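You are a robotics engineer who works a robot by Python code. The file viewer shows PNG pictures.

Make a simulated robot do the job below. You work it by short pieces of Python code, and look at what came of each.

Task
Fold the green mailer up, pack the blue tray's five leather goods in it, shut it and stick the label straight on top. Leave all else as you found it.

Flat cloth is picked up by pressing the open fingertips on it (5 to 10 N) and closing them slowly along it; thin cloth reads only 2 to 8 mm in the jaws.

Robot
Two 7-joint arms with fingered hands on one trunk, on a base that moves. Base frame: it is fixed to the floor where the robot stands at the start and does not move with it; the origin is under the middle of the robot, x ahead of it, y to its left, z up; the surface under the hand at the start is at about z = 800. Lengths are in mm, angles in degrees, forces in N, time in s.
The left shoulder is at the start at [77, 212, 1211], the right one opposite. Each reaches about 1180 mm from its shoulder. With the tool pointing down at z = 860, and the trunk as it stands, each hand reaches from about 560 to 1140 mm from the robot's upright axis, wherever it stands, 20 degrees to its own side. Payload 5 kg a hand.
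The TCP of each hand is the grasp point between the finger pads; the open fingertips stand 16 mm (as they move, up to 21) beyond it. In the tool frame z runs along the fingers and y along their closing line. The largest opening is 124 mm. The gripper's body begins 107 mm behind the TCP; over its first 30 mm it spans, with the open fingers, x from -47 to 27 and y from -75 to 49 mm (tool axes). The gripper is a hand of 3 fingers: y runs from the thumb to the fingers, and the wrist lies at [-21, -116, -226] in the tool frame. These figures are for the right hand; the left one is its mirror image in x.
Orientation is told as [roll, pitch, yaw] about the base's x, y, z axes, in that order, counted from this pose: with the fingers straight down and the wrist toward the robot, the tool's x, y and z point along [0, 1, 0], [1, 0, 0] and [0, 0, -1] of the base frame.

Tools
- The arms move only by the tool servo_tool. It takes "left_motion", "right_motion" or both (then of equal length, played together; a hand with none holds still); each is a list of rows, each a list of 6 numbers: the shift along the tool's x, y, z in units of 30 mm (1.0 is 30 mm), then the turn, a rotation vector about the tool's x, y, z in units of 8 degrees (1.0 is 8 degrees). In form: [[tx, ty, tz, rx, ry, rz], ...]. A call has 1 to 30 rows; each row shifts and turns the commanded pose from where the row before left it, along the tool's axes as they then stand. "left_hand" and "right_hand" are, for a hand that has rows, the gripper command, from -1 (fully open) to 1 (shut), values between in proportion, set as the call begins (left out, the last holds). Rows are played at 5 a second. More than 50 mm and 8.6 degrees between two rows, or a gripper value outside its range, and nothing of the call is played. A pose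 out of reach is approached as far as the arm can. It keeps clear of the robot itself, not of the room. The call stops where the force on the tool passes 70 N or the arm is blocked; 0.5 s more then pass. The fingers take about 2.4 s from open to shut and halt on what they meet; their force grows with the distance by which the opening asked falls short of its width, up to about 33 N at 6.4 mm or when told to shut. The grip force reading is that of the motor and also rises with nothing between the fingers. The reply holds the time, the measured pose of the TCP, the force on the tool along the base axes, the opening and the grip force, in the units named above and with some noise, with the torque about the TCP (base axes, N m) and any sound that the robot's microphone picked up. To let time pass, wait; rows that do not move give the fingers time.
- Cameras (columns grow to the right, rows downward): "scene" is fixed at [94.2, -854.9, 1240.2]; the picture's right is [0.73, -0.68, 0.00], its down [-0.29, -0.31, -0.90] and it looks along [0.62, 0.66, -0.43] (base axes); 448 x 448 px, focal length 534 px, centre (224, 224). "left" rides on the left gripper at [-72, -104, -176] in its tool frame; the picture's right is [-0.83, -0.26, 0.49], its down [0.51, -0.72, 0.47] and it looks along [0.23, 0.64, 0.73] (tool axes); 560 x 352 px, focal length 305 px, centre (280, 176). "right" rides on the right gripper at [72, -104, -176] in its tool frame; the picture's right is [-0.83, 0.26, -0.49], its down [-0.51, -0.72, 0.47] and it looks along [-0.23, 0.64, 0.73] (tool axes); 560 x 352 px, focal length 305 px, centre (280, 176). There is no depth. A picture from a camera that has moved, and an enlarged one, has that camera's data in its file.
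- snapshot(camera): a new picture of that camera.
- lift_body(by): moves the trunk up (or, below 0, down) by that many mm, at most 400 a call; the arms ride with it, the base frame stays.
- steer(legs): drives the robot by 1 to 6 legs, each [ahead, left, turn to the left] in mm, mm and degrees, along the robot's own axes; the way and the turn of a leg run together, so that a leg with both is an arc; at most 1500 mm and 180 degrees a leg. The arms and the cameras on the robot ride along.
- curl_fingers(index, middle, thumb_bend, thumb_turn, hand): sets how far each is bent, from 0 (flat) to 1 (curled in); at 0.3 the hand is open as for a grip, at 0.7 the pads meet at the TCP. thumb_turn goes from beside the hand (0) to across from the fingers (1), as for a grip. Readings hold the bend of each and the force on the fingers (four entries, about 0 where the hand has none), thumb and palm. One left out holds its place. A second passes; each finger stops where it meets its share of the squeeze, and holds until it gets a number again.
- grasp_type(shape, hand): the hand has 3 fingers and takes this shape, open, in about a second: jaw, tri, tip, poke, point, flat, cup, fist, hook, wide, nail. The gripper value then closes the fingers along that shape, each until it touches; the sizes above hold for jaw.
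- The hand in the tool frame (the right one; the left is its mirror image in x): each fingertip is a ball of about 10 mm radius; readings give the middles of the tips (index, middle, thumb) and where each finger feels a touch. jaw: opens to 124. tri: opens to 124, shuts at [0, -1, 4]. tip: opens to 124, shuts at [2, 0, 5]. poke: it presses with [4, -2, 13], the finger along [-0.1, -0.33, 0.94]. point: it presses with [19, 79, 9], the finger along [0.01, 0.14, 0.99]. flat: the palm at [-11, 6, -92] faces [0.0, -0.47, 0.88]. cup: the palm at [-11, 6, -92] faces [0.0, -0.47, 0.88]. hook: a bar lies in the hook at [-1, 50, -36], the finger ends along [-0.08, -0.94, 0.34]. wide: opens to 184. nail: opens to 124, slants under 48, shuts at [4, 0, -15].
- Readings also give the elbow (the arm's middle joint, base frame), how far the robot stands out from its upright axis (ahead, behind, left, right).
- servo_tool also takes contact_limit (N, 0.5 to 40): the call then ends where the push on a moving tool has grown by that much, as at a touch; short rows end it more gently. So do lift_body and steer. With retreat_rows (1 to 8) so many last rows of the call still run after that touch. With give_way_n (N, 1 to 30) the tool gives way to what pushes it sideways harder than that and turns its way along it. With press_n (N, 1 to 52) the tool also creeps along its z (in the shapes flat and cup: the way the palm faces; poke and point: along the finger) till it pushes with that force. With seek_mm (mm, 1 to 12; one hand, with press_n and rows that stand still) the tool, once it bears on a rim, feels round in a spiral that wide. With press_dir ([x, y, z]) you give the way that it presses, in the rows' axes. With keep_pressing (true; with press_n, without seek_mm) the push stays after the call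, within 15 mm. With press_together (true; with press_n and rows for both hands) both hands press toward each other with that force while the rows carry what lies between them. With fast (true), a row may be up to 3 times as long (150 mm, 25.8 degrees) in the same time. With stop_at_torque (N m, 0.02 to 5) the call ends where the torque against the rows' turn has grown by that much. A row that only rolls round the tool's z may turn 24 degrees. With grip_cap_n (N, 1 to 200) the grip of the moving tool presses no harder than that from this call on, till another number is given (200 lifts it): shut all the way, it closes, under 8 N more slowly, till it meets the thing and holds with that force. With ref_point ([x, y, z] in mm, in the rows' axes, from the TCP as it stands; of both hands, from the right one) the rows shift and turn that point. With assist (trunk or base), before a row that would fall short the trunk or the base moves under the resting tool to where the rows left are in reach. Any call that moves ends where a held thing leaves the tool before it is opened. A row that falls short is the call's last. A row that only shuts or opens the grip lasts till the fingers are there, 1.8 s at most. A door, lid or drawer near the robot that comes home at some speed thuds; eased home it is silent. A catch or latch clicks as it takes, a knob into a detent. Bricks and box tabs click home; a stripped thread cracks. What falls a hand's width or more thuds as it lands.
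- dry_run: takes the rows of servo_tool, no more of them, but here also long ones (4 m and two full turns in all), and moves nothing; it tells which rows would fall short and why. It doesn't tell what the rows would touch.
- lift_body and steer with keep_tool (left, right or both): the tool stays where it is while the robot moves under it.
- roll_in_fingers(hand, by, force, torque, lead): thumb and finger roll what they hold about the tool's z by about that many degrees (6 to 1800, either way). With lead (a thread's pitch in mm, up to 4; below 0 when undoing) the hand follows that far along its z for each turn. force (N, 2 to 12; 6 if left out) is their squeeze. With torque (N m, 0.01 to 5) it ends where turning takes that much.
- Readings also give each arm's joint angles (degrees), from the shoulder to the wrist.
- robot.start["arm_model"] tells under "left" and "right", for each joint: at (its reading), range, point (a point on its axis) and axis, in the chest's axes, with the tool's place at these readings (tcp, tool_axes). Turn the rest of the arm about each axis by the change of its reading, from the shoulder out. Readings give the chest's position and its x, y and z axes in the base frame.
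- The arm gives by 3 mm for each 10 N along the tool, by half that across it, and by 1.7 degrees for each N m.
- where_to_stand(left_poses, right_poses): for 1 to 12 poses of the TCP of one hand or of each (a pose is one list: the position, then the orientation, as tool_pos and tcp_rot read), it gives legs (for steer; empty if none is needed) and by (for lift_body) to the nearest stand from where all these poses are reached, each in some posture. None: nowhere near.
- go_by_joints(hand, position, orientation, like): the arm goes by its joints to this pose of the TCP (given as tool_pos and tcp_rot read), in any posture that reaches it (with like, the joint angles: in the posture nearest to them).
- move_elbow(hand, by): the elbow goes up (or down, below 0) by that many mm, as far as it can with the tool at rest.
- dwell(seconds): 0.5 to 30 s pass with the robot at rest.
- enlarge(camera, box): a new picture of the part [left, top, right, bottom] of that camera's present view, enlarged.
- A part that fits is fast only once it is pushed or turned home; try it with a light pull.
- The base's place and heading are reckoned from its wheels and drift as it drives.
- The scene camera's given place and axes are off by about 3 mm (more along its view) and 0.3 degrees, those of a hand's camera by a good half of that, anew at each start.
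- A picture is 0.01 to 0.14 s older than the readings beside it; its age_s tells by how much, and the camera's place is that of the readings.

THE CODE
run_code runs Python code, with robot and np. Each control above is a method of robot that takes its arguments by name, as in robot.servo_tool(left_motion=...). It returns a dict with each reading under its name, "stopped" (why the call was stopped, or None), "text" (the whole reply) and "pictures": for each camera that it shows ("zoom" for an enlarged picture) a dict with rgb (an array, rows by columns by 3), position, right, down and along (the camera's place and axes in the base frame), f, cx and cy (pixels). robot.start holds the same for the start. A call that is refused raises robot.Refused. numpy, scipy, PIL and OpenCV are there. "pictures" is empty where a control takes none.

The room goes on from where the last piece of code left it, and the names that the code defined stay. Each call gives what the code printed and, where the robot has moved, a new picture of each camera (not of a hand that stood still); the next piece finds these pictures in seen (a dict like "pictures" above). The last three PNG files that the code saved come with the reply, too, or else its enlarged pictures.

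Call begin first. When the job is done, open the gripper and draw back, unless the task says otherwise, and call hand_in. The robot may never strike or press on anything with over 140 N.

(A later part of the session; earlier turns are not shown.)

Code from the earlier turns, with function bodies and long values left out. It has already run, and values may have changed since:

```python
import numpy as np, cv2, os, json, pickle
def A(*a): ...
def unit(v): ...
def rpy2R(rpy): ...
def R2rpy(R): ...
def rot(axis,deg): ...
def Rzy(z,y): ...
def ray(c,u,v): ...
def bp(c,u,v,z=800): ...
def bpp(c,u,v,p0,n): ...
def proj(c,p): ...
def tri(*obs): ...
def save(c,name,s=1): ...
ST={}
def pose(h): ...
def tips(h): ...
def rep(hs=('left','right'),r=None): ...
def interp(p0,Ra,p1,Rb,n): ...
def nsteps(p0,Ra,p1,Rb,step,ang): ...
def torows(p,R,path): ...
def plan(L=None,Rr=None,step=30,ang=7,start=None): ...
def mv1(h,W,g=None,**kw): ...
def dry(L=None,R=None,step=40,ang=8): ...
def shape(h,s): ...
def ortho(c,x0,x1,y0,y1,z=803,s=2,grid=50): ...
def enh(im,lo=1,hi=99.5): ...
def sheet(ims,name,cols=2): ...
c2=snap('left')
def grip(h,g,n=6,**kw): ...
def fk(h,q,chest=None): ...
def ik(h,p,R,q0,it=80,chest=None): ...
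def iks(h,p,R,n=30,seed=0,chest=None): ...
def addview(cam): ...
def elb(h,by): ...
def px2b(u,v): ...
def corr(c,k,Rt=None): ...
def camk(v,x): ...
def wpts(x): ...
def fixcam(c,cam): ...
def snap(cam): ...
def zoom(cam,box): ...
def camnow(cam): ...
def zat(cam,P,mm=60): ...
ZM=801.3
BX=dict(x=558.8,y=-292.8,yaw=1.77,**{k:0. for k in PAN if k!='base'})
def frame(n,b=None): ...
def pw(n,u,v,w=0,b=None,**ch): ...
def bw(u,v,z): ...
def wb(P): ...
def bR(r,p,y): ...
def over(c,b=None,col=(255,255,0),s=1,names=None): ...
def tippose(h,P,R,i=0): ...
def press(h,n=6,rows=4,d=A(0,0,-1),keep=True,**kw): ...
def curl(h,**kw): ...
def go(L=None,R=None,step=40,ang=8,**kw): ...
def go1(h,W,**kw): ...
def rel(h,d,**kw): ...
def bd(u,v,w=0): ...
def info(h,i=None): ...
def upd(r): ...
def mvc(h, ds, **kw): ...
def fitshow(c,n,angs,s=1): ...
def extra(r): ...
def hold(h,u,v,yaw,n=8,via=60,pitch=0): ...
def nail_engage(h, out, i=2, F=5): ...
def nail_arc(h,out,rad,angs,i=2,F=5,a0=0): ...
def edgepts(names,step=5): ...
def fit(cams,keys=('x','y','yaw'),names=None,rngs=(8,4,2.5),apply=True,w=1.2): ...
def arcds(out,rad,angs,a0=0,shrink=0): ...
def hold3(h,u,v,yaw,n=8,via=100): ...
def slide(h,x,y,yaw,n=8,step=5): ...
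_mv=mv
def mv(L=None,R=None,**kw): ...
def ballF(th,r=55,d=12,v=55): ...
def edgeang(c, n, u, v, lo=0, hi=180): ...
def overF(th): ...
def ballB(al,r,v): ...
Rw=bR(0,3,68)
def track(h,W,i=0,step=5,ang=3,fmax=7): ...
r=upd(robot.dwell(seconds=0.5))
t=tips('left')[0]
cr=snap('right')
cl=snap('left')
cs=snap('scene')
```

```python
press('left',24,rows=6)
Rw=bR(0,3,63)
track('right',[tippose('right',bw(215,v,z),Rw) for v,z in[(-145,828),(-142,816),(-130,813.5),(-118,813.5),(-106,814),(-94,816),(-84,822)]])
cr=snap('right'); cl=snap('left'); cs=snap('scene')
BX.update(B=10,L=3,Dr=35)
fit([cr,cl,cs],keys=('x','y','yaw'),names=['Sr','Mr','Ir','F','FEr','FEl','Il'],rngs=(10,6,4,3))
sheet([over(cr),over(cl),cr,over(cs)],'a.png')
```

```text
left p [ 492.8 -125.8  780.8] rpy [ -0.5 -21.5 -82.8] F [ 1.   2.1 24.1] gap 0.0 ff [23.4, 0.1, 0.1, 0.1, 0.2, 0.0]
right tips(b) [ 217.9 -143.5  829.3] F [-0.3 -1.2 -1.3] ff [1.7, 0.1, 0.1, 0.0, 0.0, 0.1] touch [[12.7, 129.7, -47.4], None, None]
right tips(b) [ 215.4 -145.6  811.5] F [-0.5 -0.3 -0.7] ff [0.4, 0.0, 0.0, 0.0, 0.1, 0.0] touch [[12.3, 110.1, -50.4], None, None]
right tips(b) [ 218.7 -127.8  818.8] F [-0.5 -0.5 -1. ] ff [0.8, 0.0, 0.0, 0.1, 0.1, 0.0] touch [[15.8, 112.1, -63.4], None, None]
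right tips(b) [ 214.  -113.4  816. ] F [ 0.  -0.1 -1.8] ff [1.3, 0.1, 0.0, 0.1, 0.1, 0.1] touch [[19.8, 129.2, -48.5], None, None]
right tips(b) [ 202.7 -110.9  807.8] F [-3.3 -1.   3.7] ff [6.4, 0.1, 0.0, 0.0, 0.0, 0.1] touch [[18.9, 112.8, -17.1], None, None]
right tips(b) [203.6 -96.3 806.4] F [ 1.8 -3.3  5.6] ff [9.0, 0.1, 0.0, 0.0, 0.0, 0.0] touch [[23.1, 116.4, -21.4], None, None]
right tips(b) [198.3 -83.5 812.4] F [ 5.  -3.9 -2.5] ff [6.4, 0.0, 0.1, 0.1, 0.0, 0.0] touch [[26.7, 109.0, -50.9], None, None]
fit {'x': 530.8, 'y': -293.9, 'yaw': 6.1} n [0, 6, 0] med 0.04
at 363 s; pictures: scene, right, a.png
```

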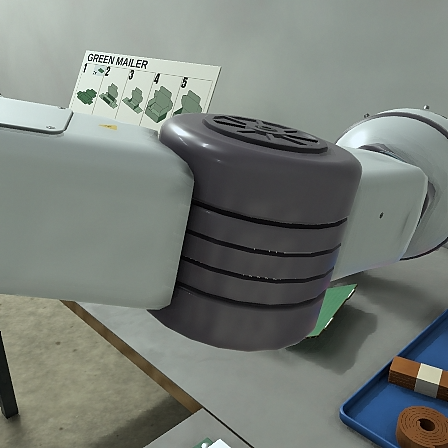

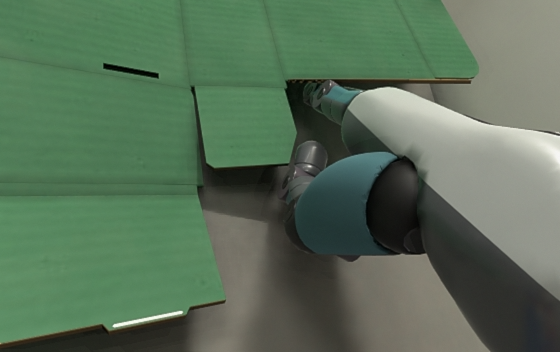

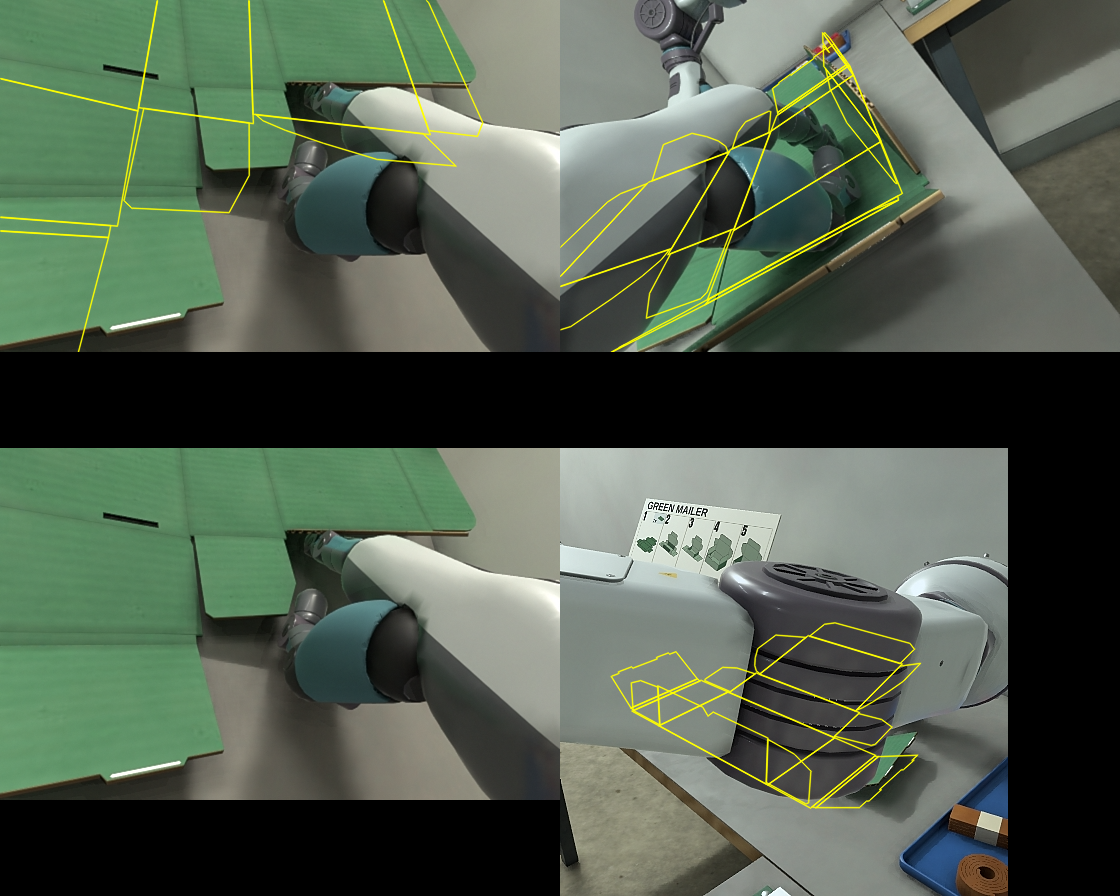

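```python
mvc('right',[A(-2,-6,1.5)]*8+[A(-4,-5,10)]*3+[A(-15,0,25)]*4); rep('right')
mvc('left',[A(0,0,10)]*3+[A(0,10,30)]*4); rep('left')
go(L=(A(470,170,1040),rpy2R([0,15,-25])),R=(A(620,-520,1020),rpy2R([0,5,50])))
cr=snap('right'); cl=snap('left')
t=A(501,-201,0)
BX['yaw']=14; BX['x'],BX['y']=(t-rot([0,0,1],14)@A(-35,93,0))[:2]; BX.update(B=0,L=0,Dr=35)
fit([cr,cl],keys=('x','y','yaw','Dr'),rngs=(14,10,6,4,3))
sheet([over(cl,s=1.5),over(cr,s=1.5)],'a.png',cols=1)
sheet([ortho(fixcam(c2,'scene') if False else c2,380,600,60,300,z=870,s=2.5),ortho(cl,380,600,60,300,z=870,s=2.5)],'b.png')
```

```text
right p [ 640.5 -525.4  929.2] rpy [ 0.   3.4 72.9] F [1.1 0.5 0.4] gap 61.0 ff [0.0, 0.0, 0.0, 0.0, 0.0, 0.0]
left p [494.1 -94.3 920.1] rpy [  0.  -18.1 -83.3] F [ 0.3 -0.6  0.3] gap 0.1 ff [0.0, 0.0, 0.1, 0.0, 0.0, 0.1]
left p [ 470.   168.8 1040.4] rpy [  0.6  15.5 -25. ] F [-0.1 -0.3 -1. ] gap 0.1 ff [0.0, 0.0, 0.0, 0.0, 0.1, 0.0]
right p [ 618.9 -521.8 1020.3] rpy [-0.1  4.7 50.4] F [ 0.1 -0.1 -0.1] gap 61.0 ff [0.1, 0.0, 0.1, 0.0, 0.0, 0.0]
fit {'x': 539.2, 'y': -276.5, 'yaw': 14.6, 'Dr': 31.7} n [202, 38] med 0.16
at 373 s; pictures: scene, right, left, a.png, b.png
```

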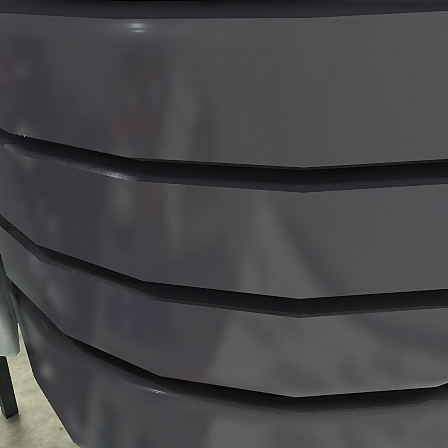

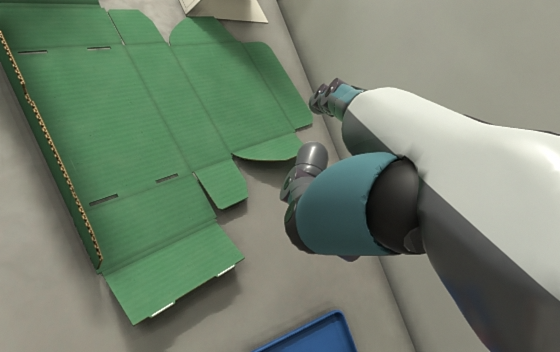

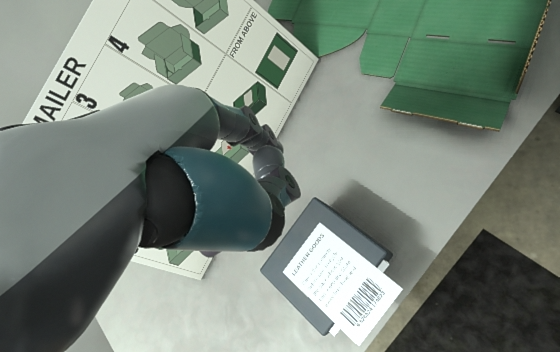

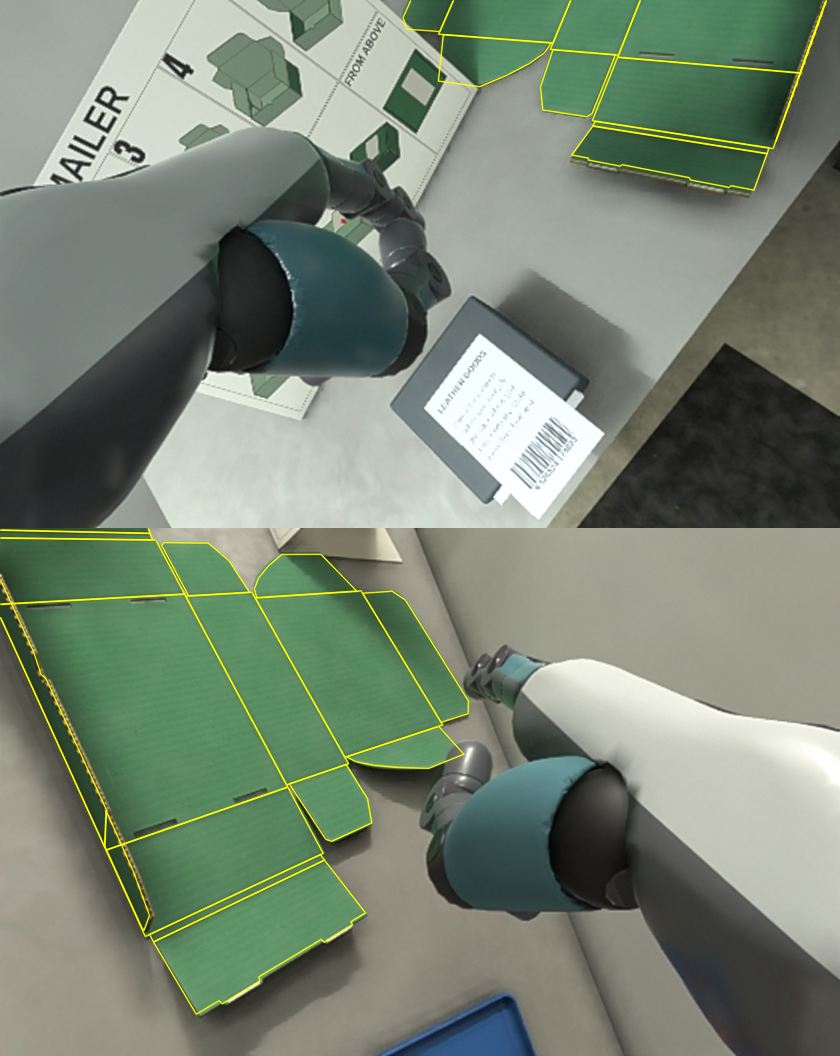

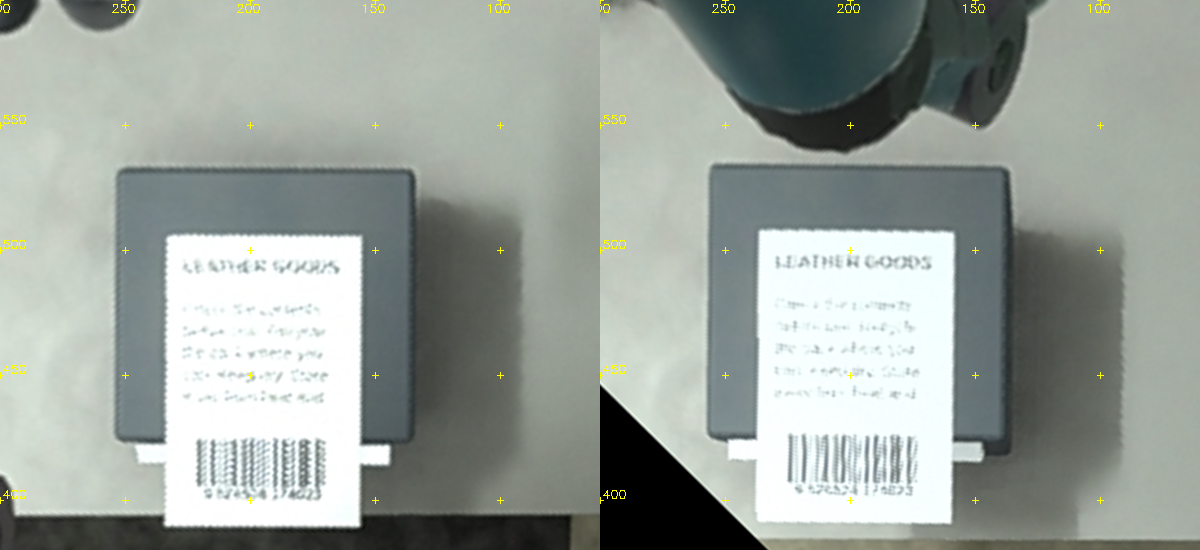

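```python
CMD={}
def sync(*hs):
    for h in hs or('left','right'): CMD[h]=pose(h)
def clearance(h,q=None):
    pts=fk(h,q or ST[h+'_joint angles'])[2]; seg=np.array([pts[3]+(pts[5]-pts[3])*t for t in np.linspace(0,1,20)])
    def dbox(lo,hi): return np.linalg.norm(np.maximum(0,np.maximum(A(*lo)-seg,seg-A(*hi))),axis=1).min()-75
    card=np.array([A(704,-58,805)*(1-s)*(1-t)+A(641,360,805)*s*(1-t)+A(850,-34,1067)*(1-s)*t+A(778,378,1067)*s*t for s in np.linspace(0,1,15) for t in np.linspace(0,1,12)])
    return dict(disp=dbox((388,133,800),(535,256,872)),card=np.linalg.norm(seg[:,None]-card,axis=2).min()-75,table=dbox((385,-1030,700),(940,420,800)),side=dbox((-900,-1030,700),(385,-510,850)),card2=dbox((-150,-1030,800),(300,-830,1070)))
def warn(hs):
    for h in hs:
        c={k:round(v) for k,v in clearance(h).items() if v<30}
        if c: print('  !! forearm clearance',h,c)
def ff(L=None,R=None,step=30,ang=7,lh=None,rh=None,hold=0,quiet=True,**kw):
    W={h:([w] if isinstance(w,tuple) else w) for h,w in(('left',L),('right',R)) if w is not None}
    r=_mv(L=L,R=R,step=step,ang=ang,lh=lh,rh=rh,hold=hold,quiet=quiet,start=dict(CMD),**kw)
    warn(W)
    if r['stopped'] or 'out of reach' in r['text'] or 'press_n' in kw: sync(*W)
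    else:
        for h in W: CMD[h]=(np.array(W[h][-1][0],float),W[h][-1][1])
    if r['stopped'] and 'contact_limit' not in kw: raise RuntimeError(r['stopped'])
    if 'out of reach' in r['text']: raise RuntimeError('out of reach')
    if 'leant' in r['text']: raise RuntimeError('leant')
    return r
def ff1(h,W,g=None,**kw): return ff(L=W,lh=g,**kw) if h=='left' else ff(R=W,rh=g,**kw)
def go(L=None,R=None,step=40,ang=8,**kw):
    hs=[h for h,w in(('left',L),('right',R)) if w is not None]; sync(*hs)
    ff(L=L,R=R,step=step,ang=ang,hold=2,**kw); sync(*hs)
    last=lambda W: None if W is None else (W if isinstance(W,tuple) else W[-1])
    r=ff(L=last(L),R=last(R),hold=1); rep(tuple(hs)); return r
def gap2g(mm,full=124): return float(1-2*mm/full)
shape('left','jaw'); 
Rl=bR(0,0,0)
WL=[(bw(-74,45,960),Rl),(bw(-74,45,842),Rl)]
dry(L=WL)
go(L=WL[0],lh=gap2g(50)); print(ST['left_finger_gap'],ST['left_elbow'],clearance('left'))
```

```text
every row is in reach
left fingertips at the last pose, as now bent (base frame): [[523.0, -243.0, 839.0], [508.0, -222.0, 838.0], [388.0, -271.0, 839.0]]
left p [ 454.4 -251.5  959. ] rpy [ 0.2 -0.2 15. ] F [ 0.5 -0.1  0.2] gap 50.4 ff [0.0, 0.1, 0.0, 0.0, 0.0, 0.0]
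50.4 [366.7, 150.6, 1340.5] {'disp': np.float64(356.8502099892465), 'card': np.float64(446.978058784366), 'table': np.float64(312.1856448555386), 'side': np.float64(342.2329987333227), 'card2': np.float64(507.27657503177363)}
at 378 s; pictures: scene, left
```

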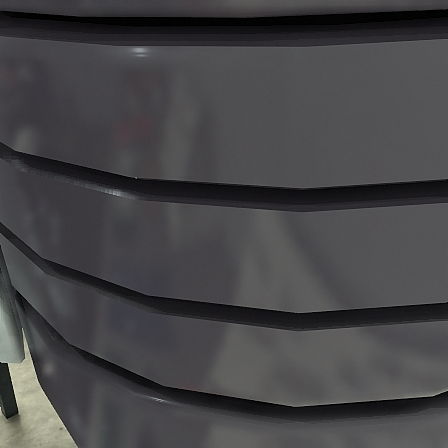

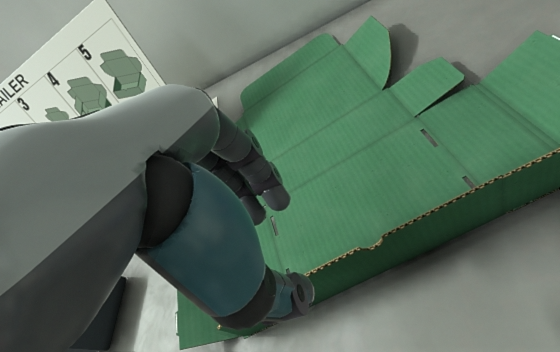

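```python
ff(L=WL[1],step=15); grip('left',1,n=10,grip_cap_n=14); rep('left')
def carry(h,x,y,yaw,step=8,ang=2):
    p,R=CMD[h]; c0=A(BX['x'],BX['y'],0); W=[]
    for t in np.linspace(0,1,5)[1:]:
        Q=rot([0,0,1],(yaw-BX['yaw'])*t); W.append((c0+(A(x,y,0)-c0)*t+Q@(p-c0),Q@R))
    ff1(h,W,step=step,ang=ang,hold=2); BX.update(x=x,y=y,yaw=yaw)
carry('left',508,-293,0); rep('left')
grip('left',gap2g(50),n=6,grip_cap_n=200)
p,R=CMD['left']; ff(L=(p+A(0,0,120),R))
cr=snap('right'); cl=snap('left')
fit([cr,cl],keys=('x','y','yaw','F'),rngs=(14,10,6,4,3))
sheet([over(cl),over(cr)],'a.png')
```

```text
>> left_mean force: [0.06, 0.1, 0.06] | left_touch: [[-9.2, -2.3, 5.4], [14.5, -1.8, 5.6], [0.0, -5.2, 3.3]] | right_mean force: [-0.03, -0.09, 0.07]
left p [ 456.2 -254.4  845.3] rpy [ 0.1 -0.3 15.1] F [ 0.2  0.1 -0.1] gap 0.0 ff [10.3, 3.2, 0.0, 0.0, 13.3, 0.1]
left p [ 433.1 -249.2  843.9] rpy [-0.2 -0.1  0.1] F [ 0.8 -0.5  0.2] gap 0.0 ff [10.4, 2.4, 0.1, 0.0, 12.7, 0.1]
  >> left_mean force: [0.13, -0.18, -0.24] | right_mean force: [-0.07, -0.09, 0.14]
fit {'x': 508.1, 'y': -287.7, 'yaw': 4.9, 'F': -538.1} n [157, 95] med 0.3
at 391 s; pictures: scene, left, a.png
```

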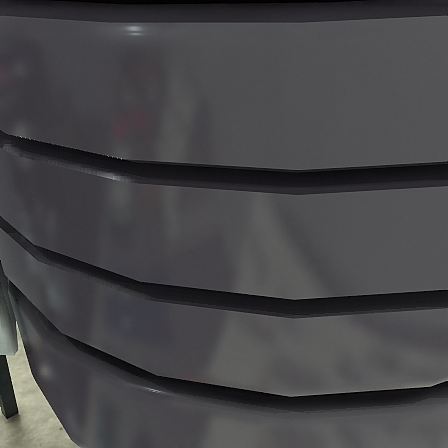

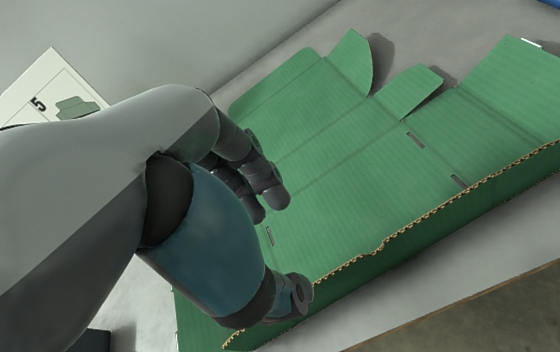

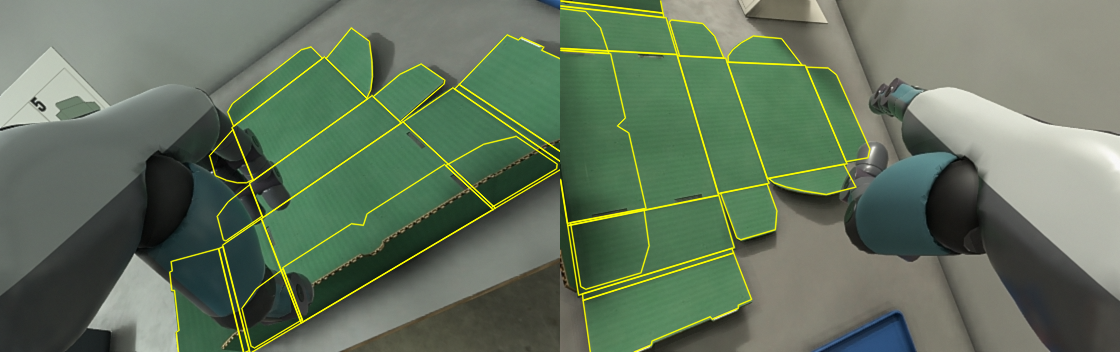

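```python
BX['F']=94
r=upd(robot.steer(legs=[[55,0,0]])); extra(r); print(ST['robot x, y, heading'])
shape('left','point'); shape('right','flat'); print(ST['right_fingertips'],ST['right_bend'])
Rl=bR(0,-3,-58)
go(L=[tippose('left',bw(15,0,960),Rl)],R=(A(660,-480,980),bR(0,-5,80)))
cr=snap('right'); cl=snap('left')
fit([cr,cl],keys=('x','y','yaw'),rngs=(6,4,3))
Rl=bR(0,-3,-58)
go(L=[tippose('left',bw(15,0,818),Rl)],step=25)
ff(L=[tippose('left',bw(15,0,806),Rl)],step=2,contact_limit=2); press('left',24,rows=10); info('left')
print(clearance('left'))
Rw=bR(0,-13,88); print(np.array(ST['right_fingertips'])@Rw.T)
dry(R=[tippose('right',bw(252,-180,880),Rw,1),tippose('right',bw(252,-180,813),Rw,1),tippose('right',bw(252,-90,813),Rw,1)])
sheet([over(snap('left')),over(snap('right'))],'a.png')
```

```text
[-105.9, -174.6, -0.4]
[[15.5, 117.9, -29.7], [-15.4, 123.0, -15.8], [51.3, 68.2, -56.1]] [0.0, 0.05, 0.33, 0.2]
left p [ 492.3 -212.6  955.7] rpy [  0.3  -2.7 -53.2] F [-0.4  0.2 -0.6] gap 0.0 ff [0.1, 0.1, 0.1, 0.0, 0.1, 0.0]
right p [ 659.9 -479.7  981.2] rpy [ 0.1 -5.  84.8] F [-1.3 -0.2  0. ] gap 118.7 ff [0.1, 0.0, 0.0, 0.1, 0.0, 0.0]
fit {'x': 508.2, 'y': -288.9, 'yaw': 4.8} n [141, 122] med 0.33
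left p [ 493.1 -216.3  814.3] rpy [ -0.1  -3.4 -53.2] F [-0.3  0.1 -0.4] gap 0.0 ff [0.0, 0.1, 0.0, 0.0, 0.0, 0.0]
  >> stopped in row 6 (left hand): touch
left p [ 492.9 -215.1  799.8] rpy [ -0.8  -6.6 -53.2] F [-3.1  6.4 23.1] gap 0.2 ff [22.7, 0.0, 0.0, 0.1, 0.0, 0.0]
left tips(b) [[ 17.8  -2.3 811.3]
 [ -5.3  97.  866.5]
 [-10.4  35.1 836.1]] F [-3.1  6.4 23.1] ff [22.7, 0.0, 0.0, 0.1, 0.0, 0.0] touch [[-21.4, 80.5, 5.8], None, None]
{'disp': np.float64(144.9707215025284), 'card': np.float64(267.2118814996867), 'table': np.float64(133.337672940478), 'side': np.float64(379.0751526753077), 'card2': np.float64(679.3043878444337)}
[[-20.8 107.3  55.5]
 [  8.7 122.6  52.9]
 [-53.6  50.9  72. ]]
right hand would fall short: row 8 (row 8: the arm is stretched; short by 34.0 mm and 0.0 degrees; another posture of the arm reaches the last pose; with assist the robot looks for a place from which the rows are in reach)
right fingertips at the last pose, as now bent (base frame): [[739.0, -374.0, 815.0], [769.0, -358.0, 812.0], [705.0, -430.0, 832.0]]
at 404 s; pictures: scene, right, left, a.png
```

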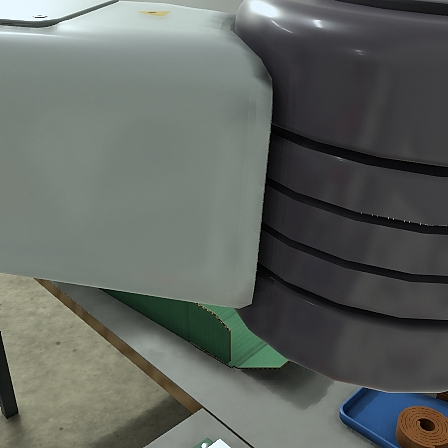

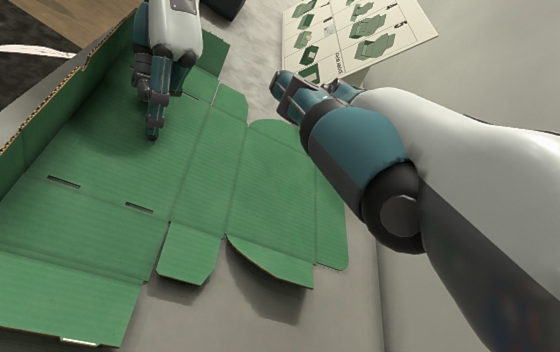

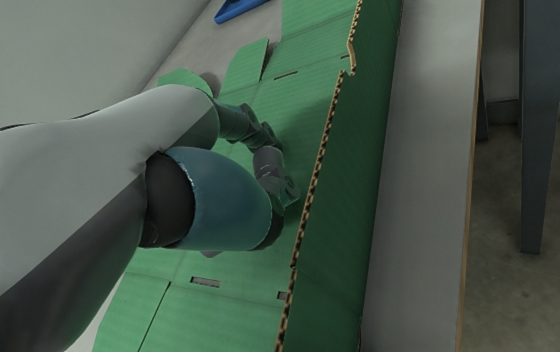

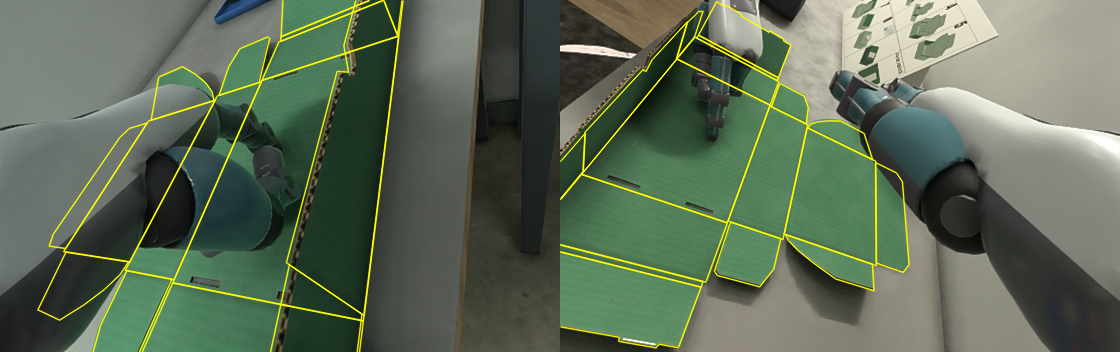

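```python
def chk(h,W):
    q=ST[h+'_joint angles']; p0,Ra=pose(h)
    for p,R in W:
        for pp,RR in interp(p0,Ra,p,R,nsteps(p0,Ra,p,R,40,10)): q,ok=ik(h,pp,RR,q)
        p0,Ra=p,R
        print(ok,np.round(q).astype(int),'elbow',np.round(fk(h,q)[2][3]).astype(int),{k:round(v) for k,v in clearance(h,list(q)).items() if v<60})
Rw=bR(0,-13,68)
WB=[tippose('right',bw(240,-178,880),Rw,1),tippose('right',bw(240,-178,814),Rw,1),tippose('right',bw(240,-135,814),Rw,1),tippose('right',bw(240,-95,817),Rw,1),
    tippose('right',ballB(15,164,-88),bR(0,-13,72),1),tippose('right',ballB(30,164,-85),bR(0,-13,80),1),tippose('right',ballB(45,164,-85),bR(0,-10,88),1),tippose('right',ballB(60,164,-82),bR(0,-8,98),1)]
chk('right',WB)
```

```text
True [ 97  54 -78  65 131 -63 -81] elbow [ 251 -755 1107] {'card2': 9}
True [ 93  51 -78  60 133 -62 -87] elbow [ 259 -738 1077] {'card2': 17}
True [ 93  51 -79  65 131 -57 -83] elbow [ 259 -738 1077] {'card2': 17}
True [ 93  51 -80  70 129 -54 -78] elbow [ 262 -736 1078] {'card2': 19}
True [ 96  50 -80  69 130 -58 -80] elbow [ 270 -732 1088] {'card2': 24}
True [ 99  49 -79  66 130 -68 -84] elbow [ 285 -724 1103] {'card2': 36}
True [103  48 -80  65 128 -76 -86] elbow [ 296 -721 1126] {'card2': 47}
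True [106  47 -81  65 127 -85 -90] elbow [ 307 -713 1142] {}
at 404 s; pictures: none, as the robot has not moved
```

```python
def clearance(h,q=None):
    pts=fk(h,q or ST[h+'_joint angles'])[2]; seg=np.array([pts[3]+(pts[5]-pts[3])*t for t in np.linspace(0,1,20)])
    def dbox(lo,hi): return float(np.linalg.norm(np.maximum(0,np.maximum(A(*lo)-seg,seg-A(*hi))),axis=1).min()-75)
    def dq(a,b,c,d):
        P=np.array([A(*a)*(1-s)*(1-t)+A(*b)*s*(1-t)+A(*c)*(1-s)*t+A(*d)*s*t for s in np.linspace(0,1,15) for t in np.linspace(0,1,12)])
        return float(np.linalg.norm(seg[:,None]-P,axis=2).min()-75)
    return dict(disp=dbox((388,133,800),(535,256,872)),card=dq((704,-58,805),(641,360,805),(850,-34,1067),(778,378,1067)),table=dbox((385,-1030,700),(940,420,800)),side=dbox((-900,-1030,700),(385,-510,850)),card2=dq((310,-825,800),(-150,-825,800),(310,-950,1075),(-150,-950,1075)),tray=dbox((470,-825,800),(825,-610,840)))
go(R=WB[0],step=30)
go(R=[tippose('right',bw(240,-178,820),Rw,1)],step=20)
ff(R=WB[1],step=3,hold=2); info('right')
ff(R=WB[2:5],step=6,ang=3,hold=1); info('right')
i1=snap('right'); i0=snap('left')
ff(R=WB[5:],step=9,ang=3,hold=1); info('right')
BX.update(B=58,L=15)
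sheet([over(i0,dict(BX,B=15,L=8)),over(i1,dict(BX,B=15,L=8)),over(snap('left')),over(snap('right'))],'a.png')
```

```text
right p [ 712.3 -559.3  827.8] rpy [  0.  -12.8  72.9] F [-0.1  0.  -0.2] gap 118.7 ff [0.0, 0.0, 0.0, 0.0, 0.1, 0.0]
right p [ 711.3 -558.2  767.3] rpy [ -0.1 -13.2  72.7] F [-0.5 -0.1 -0.1] gap 118.7 ff [0.1, 0.0, 0.0, 0.0, 0.0, 0.1]
right tips(b) [[ 206.9 -180.7  816.8]
 [ 240.1 -179.2  814.4]
 [ 153.4 -218.   833.1]] F [0.  0.2 1. ] ff [0.0, 0.0, 0.1, 0.0, 0.0, 0.1] touch None
right tips(b) [[ 202.1  -90.4  851.6]
 [ 235.7  -88.6  842.8]
 [ 151.9 -133.4  861.7]] F [ 1.  -2.8 -4.2] ff [2.0, 0.0, 0.0, 0.0, 4.9, 0.0] touch [[23.4, 111.5, -58.6], None, [60.8, 77.7, -59.4]]
right tips(b) [[ 132.2 -100.6  944.3]
 [ 159.3  -83.9  940.5]
 [ 102.9 -157.3  965.2]] F [ 1.7 -4.7 -5.1] ff [5.5, 0.0, 0.0, 0.1, 6.8, 0.0] touch [[23.2, 120.7, -34.3], None, [62.3, 76.3, -58.5]]
at 419 s; pictures: scene, right, left, a.png
```

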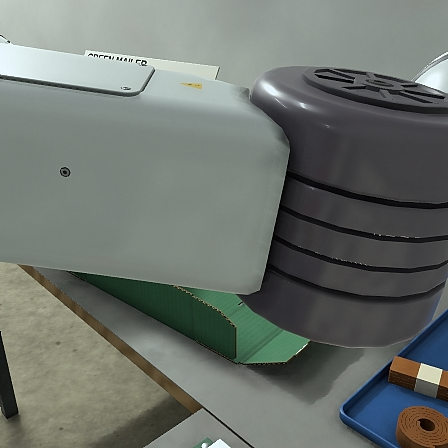

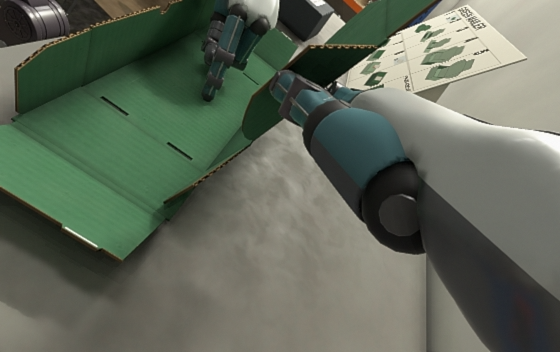

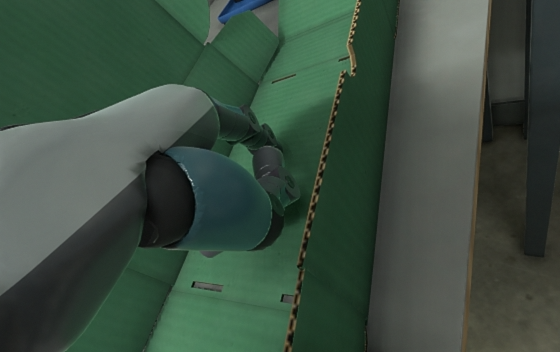

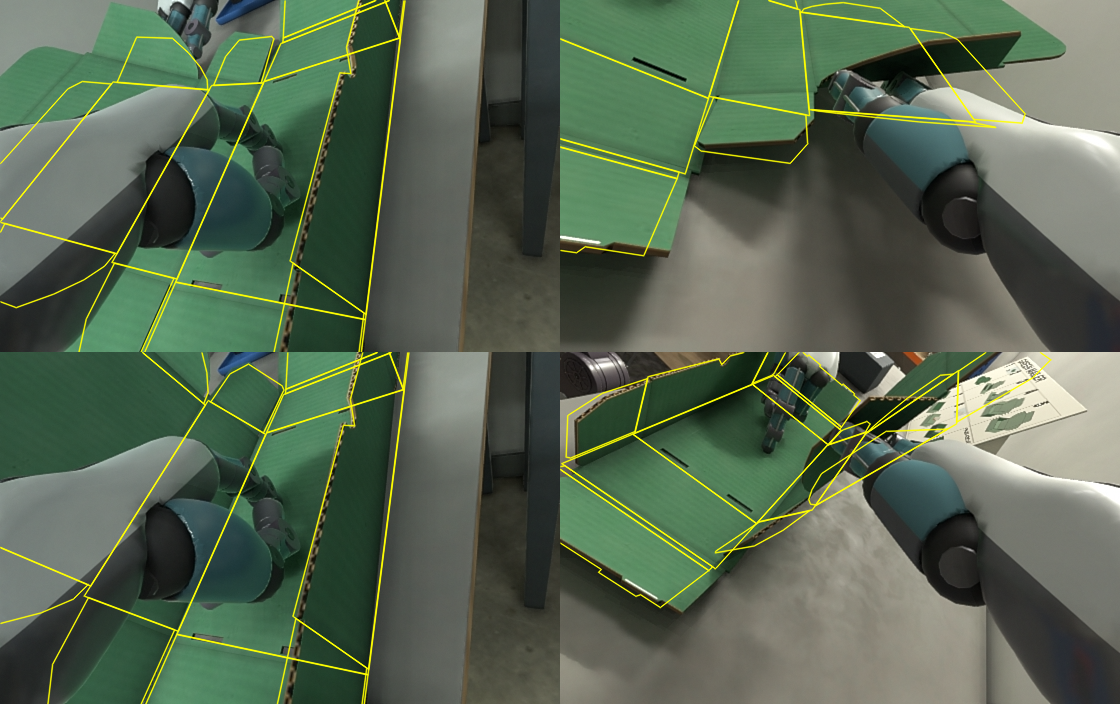

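```python
curl('right',thumb_turn=1.0,thumb_bend=1.0,middle=1.0)
r=upd(robot.dwell(seconds=0.6)); info('right'); info('left',0)
cr=snap('right'); cl=snap('left'); cs=snap('scene')
fit([cr,cl,cs],keys=('x','y','yaw'),names=['Sr','Mr','Ir','F','FEr','FEl','Il'],rngs=(8,6,4,3))
sheet([over(cl),over(cr),cr,over(cs)],'a.png')
```

```text
right bend [0.0, 0.35, 1.0, 0.19] tips [[20.6, 121.3, -33.2], [-16.6, 60.9, 11.8], [52.6, 50.9, -61.6]]
right tips(b) [[ 126.3  -98.3  951.6]
 [ 173.8 -186.7  897.1]
 [ 106.6 -175.5  970.4]] F [1.4 1.  0. ] ff [1.4, 0.0, 0.0, 0.0, 0.0, 0.0] touch [[29.0, 121.2, -35.3], None, None]
left tips(b) [ 19.2   0.3 809.6] F [ 2.3  5.3 24.7] ff [24.2, 0.0, 0.0, 0.0, 0.0, 0.0] touch [[-20.5, 79.4, 6.3], None, None]
fit {'x': 511.2, 'y': -288.5, 'yaw': 6.7} n [25, 52, 8] med 0.17
at 421 s; pictures: scene, right, left, a.png
```

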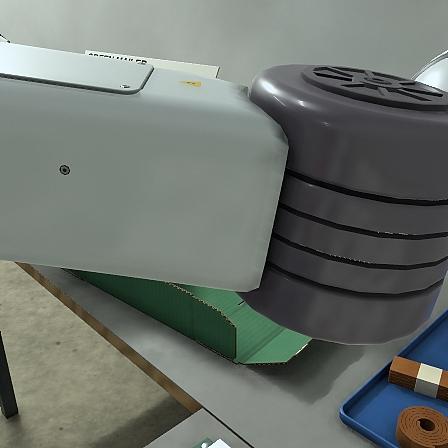

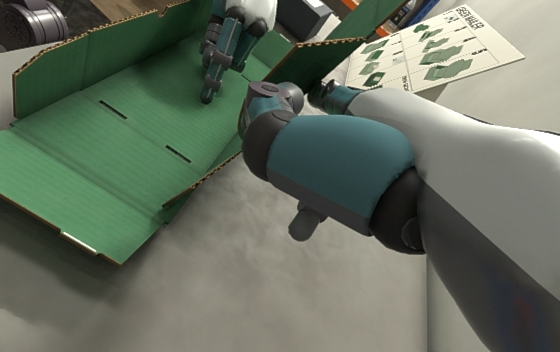

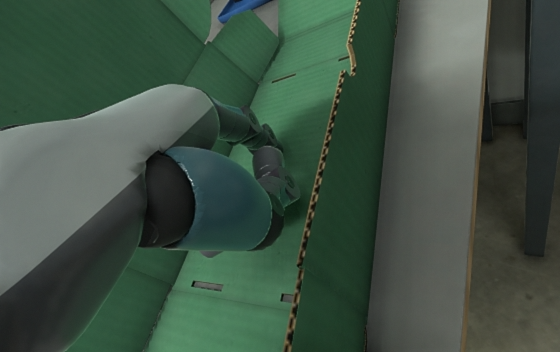

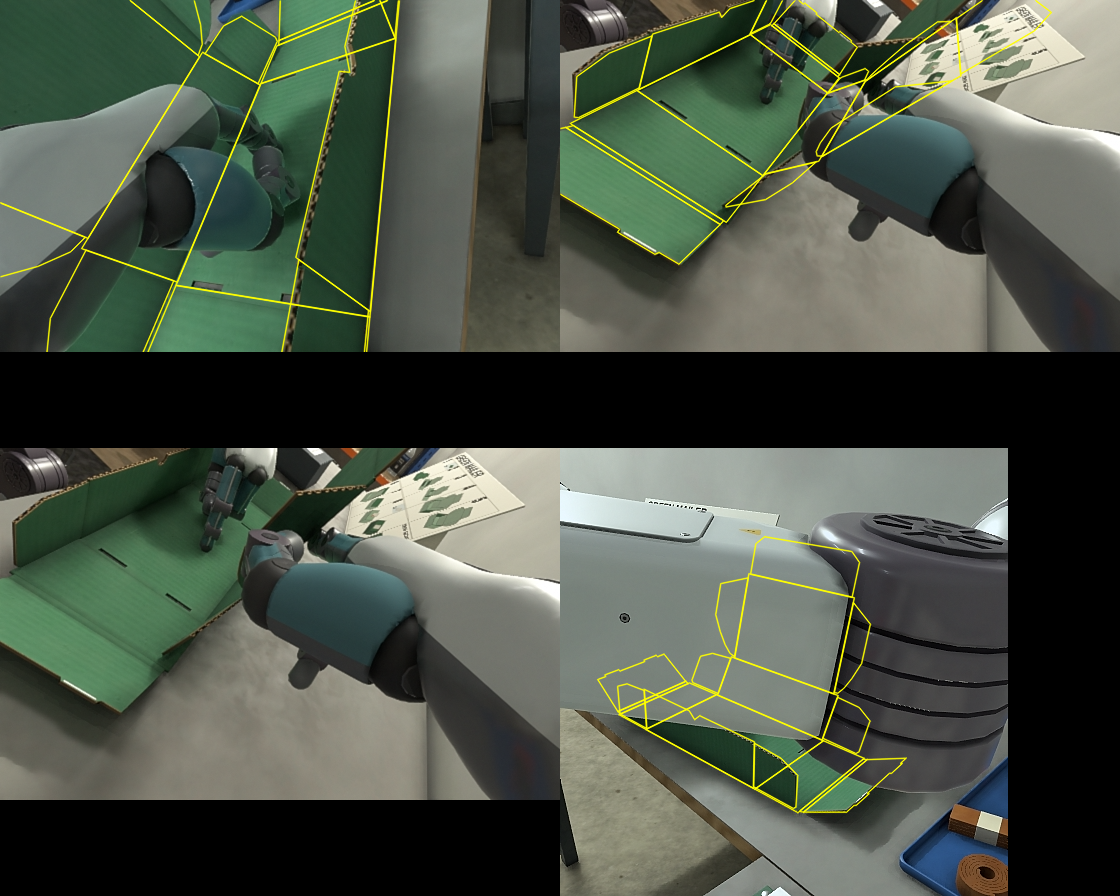

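```python
for i in range(3):
    curl('right',thumb_turn=1.0,thumb_bend=1.0,middle=1.0)
    if ST['right_bend'][3]>0.85 and ST['right_bend'][1]>0.9: break
info('right'); sync('right')
TI=A(16,116,-28)
def ipose(P,R): return (P-R@TI,R)
W=[ipose(ballB(74,160,-85),bR(0,-5,103)),ipose(ballB(80,155,-60),bR(0,-3,110)),ipose(ballB(86,150,-30),bR(0,0,116)),ipose(ballB(88,130,-10),bR(0,0,120))]
chk('right',W+[ipose(ballB(80,56,0),bR(0,0,120)),ipose(ballB(123,56,0),bR(0,0,120))])
ff(R=W,step=9,ang=3,hold=1); info('right')
BX.update(B=83,L=15,Dr=60)
cr=snap('right'); cl=snap('left')
sheet([over(cl),over(cr),cl,cr],'a.png')
```

```text
right bend [0.0, 0.87, 1.0, 0.81] tips [[20.6, 121.3, -33.2], [-14.0, -26.0, -35.1], [30.3, 42.8, -42.7]]
right bend [0.0, 1.0, 1.0, 0.92] tips [[20.6, 121.3, -33.2], [-14.7, -9.9, -68.2], [15.4, 43.8, -41.8]]
right tips(b) [[ 119.7 -102.6  951.7]
 [ 168.1 -233.2  968.2]
 [ 132.6 -179.6  949.4]] F [ 0.5 -0.2 -1. ] ff [1.1, 0.1, 0.1, 0.0, 0.1, 0.0] touch [[28.7, 120.6, -35.3], None, None]
True [109  44 -81  64 125 -89 -92] elbow [ 331 -691 1151] {}
True [110  42 -82  66 123 -91 -94] elbow [ 343 -677 1155] {}
True [111  40 -83  69 120 -92 -94] elbow [ 353 -665 1160] {}
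True [110  37 -84  69 120 -92 -96] elbow [ 364 -648 1151] {}
True [ 105   35  -85   65  118  -88 -100] elbow [ 369 -630 1117] {}
True [104  40 -85  74 117 -85 -97] elbow [ 345 -664 1114] {}
right tips(b) [[  72.2   -4.9  938. ]
 [ 168.7 -101.5  973.4]
 [ 116.6  -70.3  945.1]] F [ 1.7 -0.5  0.1] ff [1.2, 0.1, 0.0, 0.0, 0.1, 0.1] touch [[27.8, 132.1, -33.8], None, None]
at 428 s; pictures: scene, right, left, a.png
```

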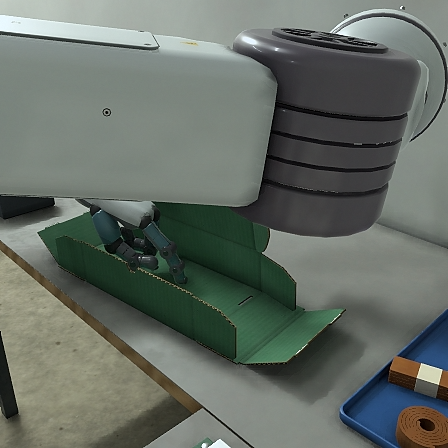

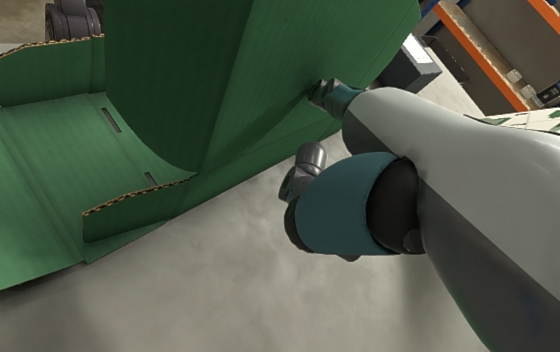

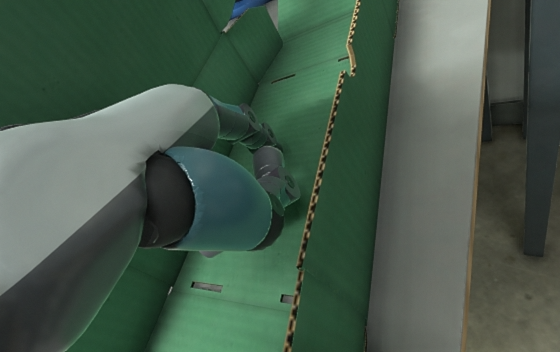

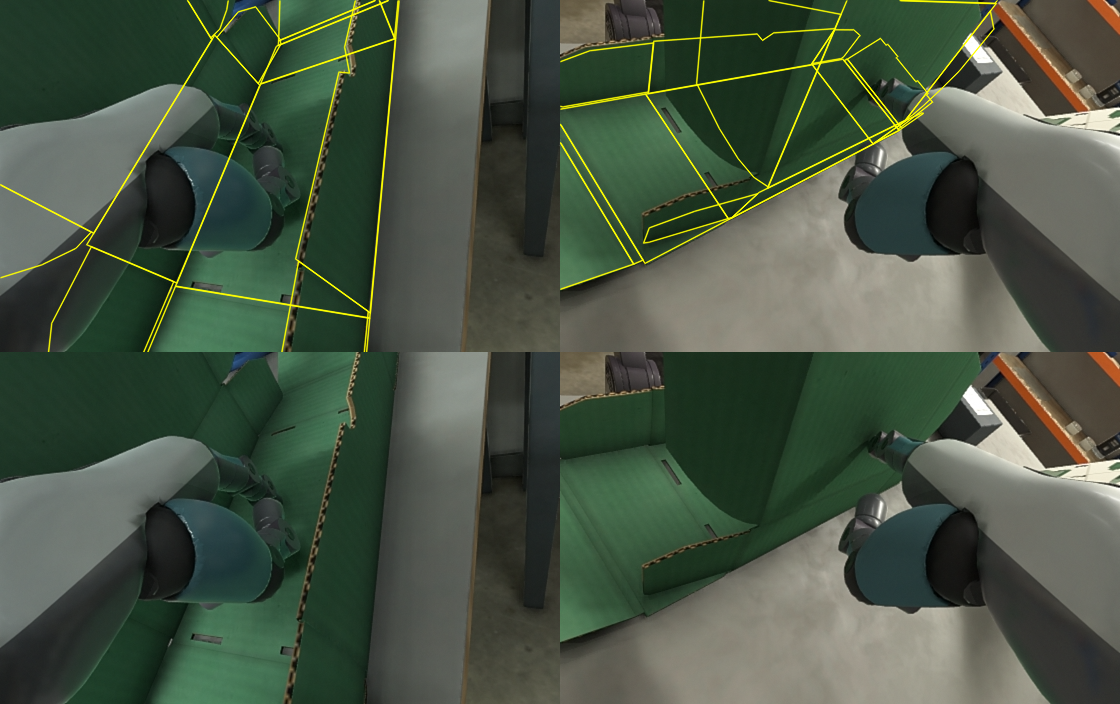

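```python
TI=np.array(ST['right_fingertips'][0])
def ballBk(th,r=55,d=13,v=0):
    t=np.radians(th); return bw(76+r*np.cos(t)+d*np.sin(t),v,ZM+r*np.sin(t)-d*np.cos(t))
Rb=bR(0,0,122)
ff(R=[ipose(ballBk(88,90),Rb),ipose(ballBk(88,55),Rb)],step=12,ang=3); info('right',0)
for th in(100,110,120,128):
    ff(R=[ipose(ballBk(th),Rb)],step=5,hold=1); info('right',0); info('left',0)
    if np.linalg.norm(ST['right_ft_force'])>14: break
BX.update(B=th,L=-10)
cr=snap('right'); cl=snap('left'); cs=snap('scene')
sheet([over(cl),fitshow(cr,'B',[120,130,140]),over(cs),cr],'a.png')
```

```text
right tips(b) [ 86.7   2.  871. ] F [ 1.9 -1.3  8.2] ff [9.3, 0.0, 0.0, 0.0, 0.0, 0.0] touch [[29.0, 136.6, -43.4], None, None]
right tips(b) [ 78.2   2.9 869.9] F [ 4.5 -1.9  8. ] ff [10.9, 0.0, 0.1, 0.0, 0.0, 0.0] touch [[27.1, 136.3, -42.1], None, None]
left tips(b) [ 16.6  -1.5 810.8] F [ 3.2  2.4 24.3] ff [24.0, 0.0, 0.1, 0.1, 0.0, 0.1] touch [[-19.6, 79.3, 7.7], None, None]
right tips(b) [ 67.7   3.3 868.5] F [ 5.2 -2.7  6.3] ff [11.8, 0.0, 0.0, 0.0, 0.0, 0.1] touch [[27.6, 135.7, -40.7], None, None]
left tips(b) [ 16.1  -1.  810.6] F [ 1.9  3.2 25.6] ff [25.1, 0.0, 0.1, 0.1, 0.0, 0.1] touch [[-21.3, 80.7, 6.8], None, None]
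right tips(b) [ 59.4   3.7 866.9] F [ 7.6 -4.4  6.9] ff [21.4, 0.0, 0.0, 0.0, 0.0, 0.0] touch [[26.2, 135.3, -38.9], None, None]
left tips(b) [ 16.8  -0.5 811.3] F [-0.7  4.4 24.1] ff [26.0, 0.0, 0.0, 0.1, 0.0, 2.3] touch [[-19.9, 78.1, 6.6], None, None]
right tips(b) [ 55.1   4.2 866.5] F [11.9 -5.   8.1] ff [37.3, 0.1, 0.0, 0.1, 0.1, 0.0] touch [[23.3, 135.3, -38.4], None, None]
left tips(b) [ 16.2  -1.1 811.9] F [-1.7  4.7 23.2] ff [23.3, 0.0, 0.0, 0.0, 0.1, 4.5] touch [[-22.3, 81.2, 6.6], None, None]
at 434 s; pictures: scene, right, a.png
```

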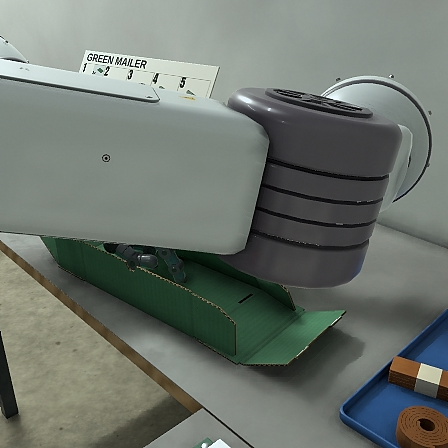

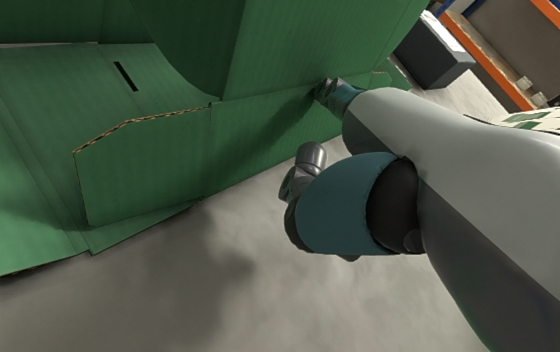

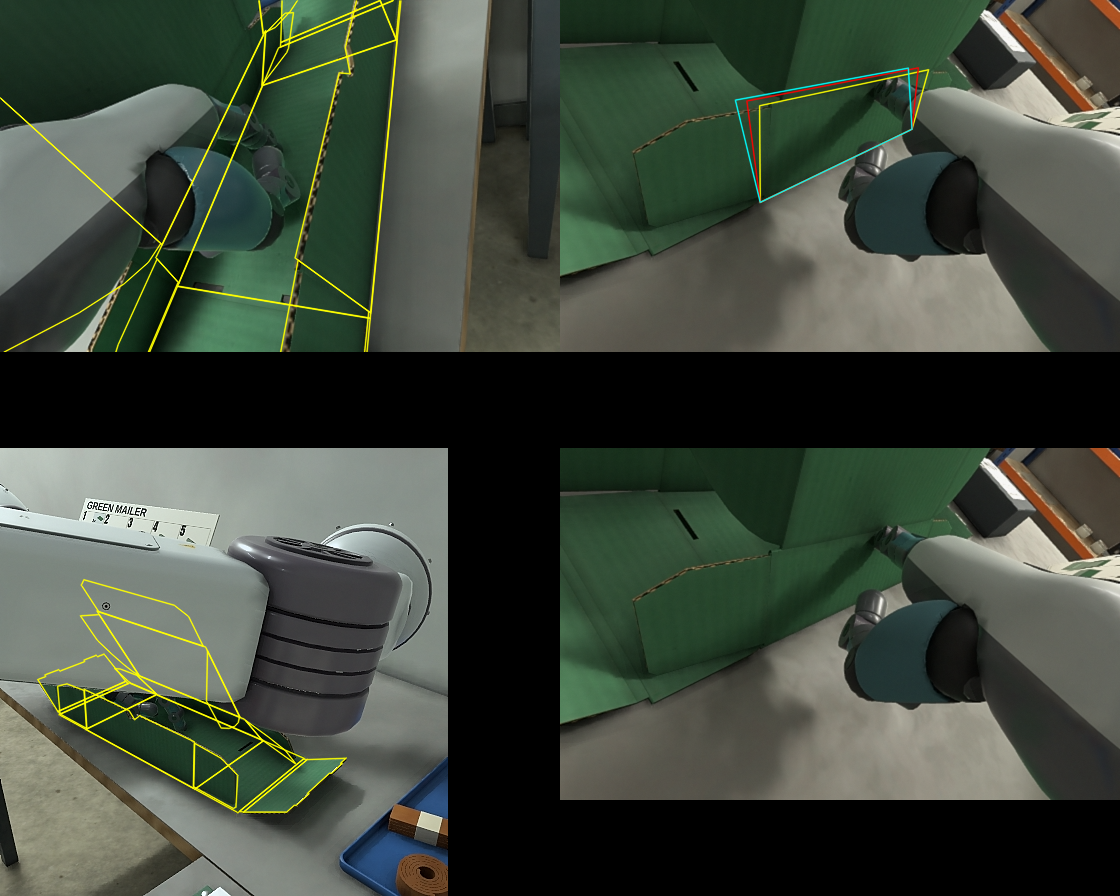

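```python
ff(R=[ipose(bw(70,2,870),Rb),ipose(bw(95,0,872),Rb),ipose(bw(135,0,868),Rb)],step=6,hold=2); info('right',0); info('left',0)
BX.update(B=70,L=0)
cr=snap('right'); cl=snap('left'); cs=snap('scene')
fit([cr,cl,cs],keys=('x','y','yaw'),names=['Sr','Mr','Ir','F','FEr','FEl','Il'],rngs=(6,4,3))
fit([cr,cs],keys=('B','L','Dr'),names=['B','BEr','BEl','L','T','Dl','Dr'],rngs=(14,8,4,3))
sheet([over(cl),over(cr),over(cs),cr],'a.png')
```

```text
right tips(b) [131.1   2.1 867.9] F [-0.4 -0.2 -0.1] ff [0.0, 0.1, 0.0, 0.1, 0.0, 0.0] touch None
left tips(b) [ 16.1  -1.6 810.6] F [ 0.7  4.2 22.8] ff [22.9, 0.1, 0.0, 0.0, 0.0, 0.0] touch [[-19.9, 79.2, 5.9], None, None]
fit {'x': 511.8, 'y': -287.0, 'yaw': 6.6} n [15, 15, 10] med 0.1
fit {'B': 79.9, 'L': -48.6, 'Dr': 58.6} n [6, 14] med 0.13
at 437 s; pictures: scene, right, left, a.png
```

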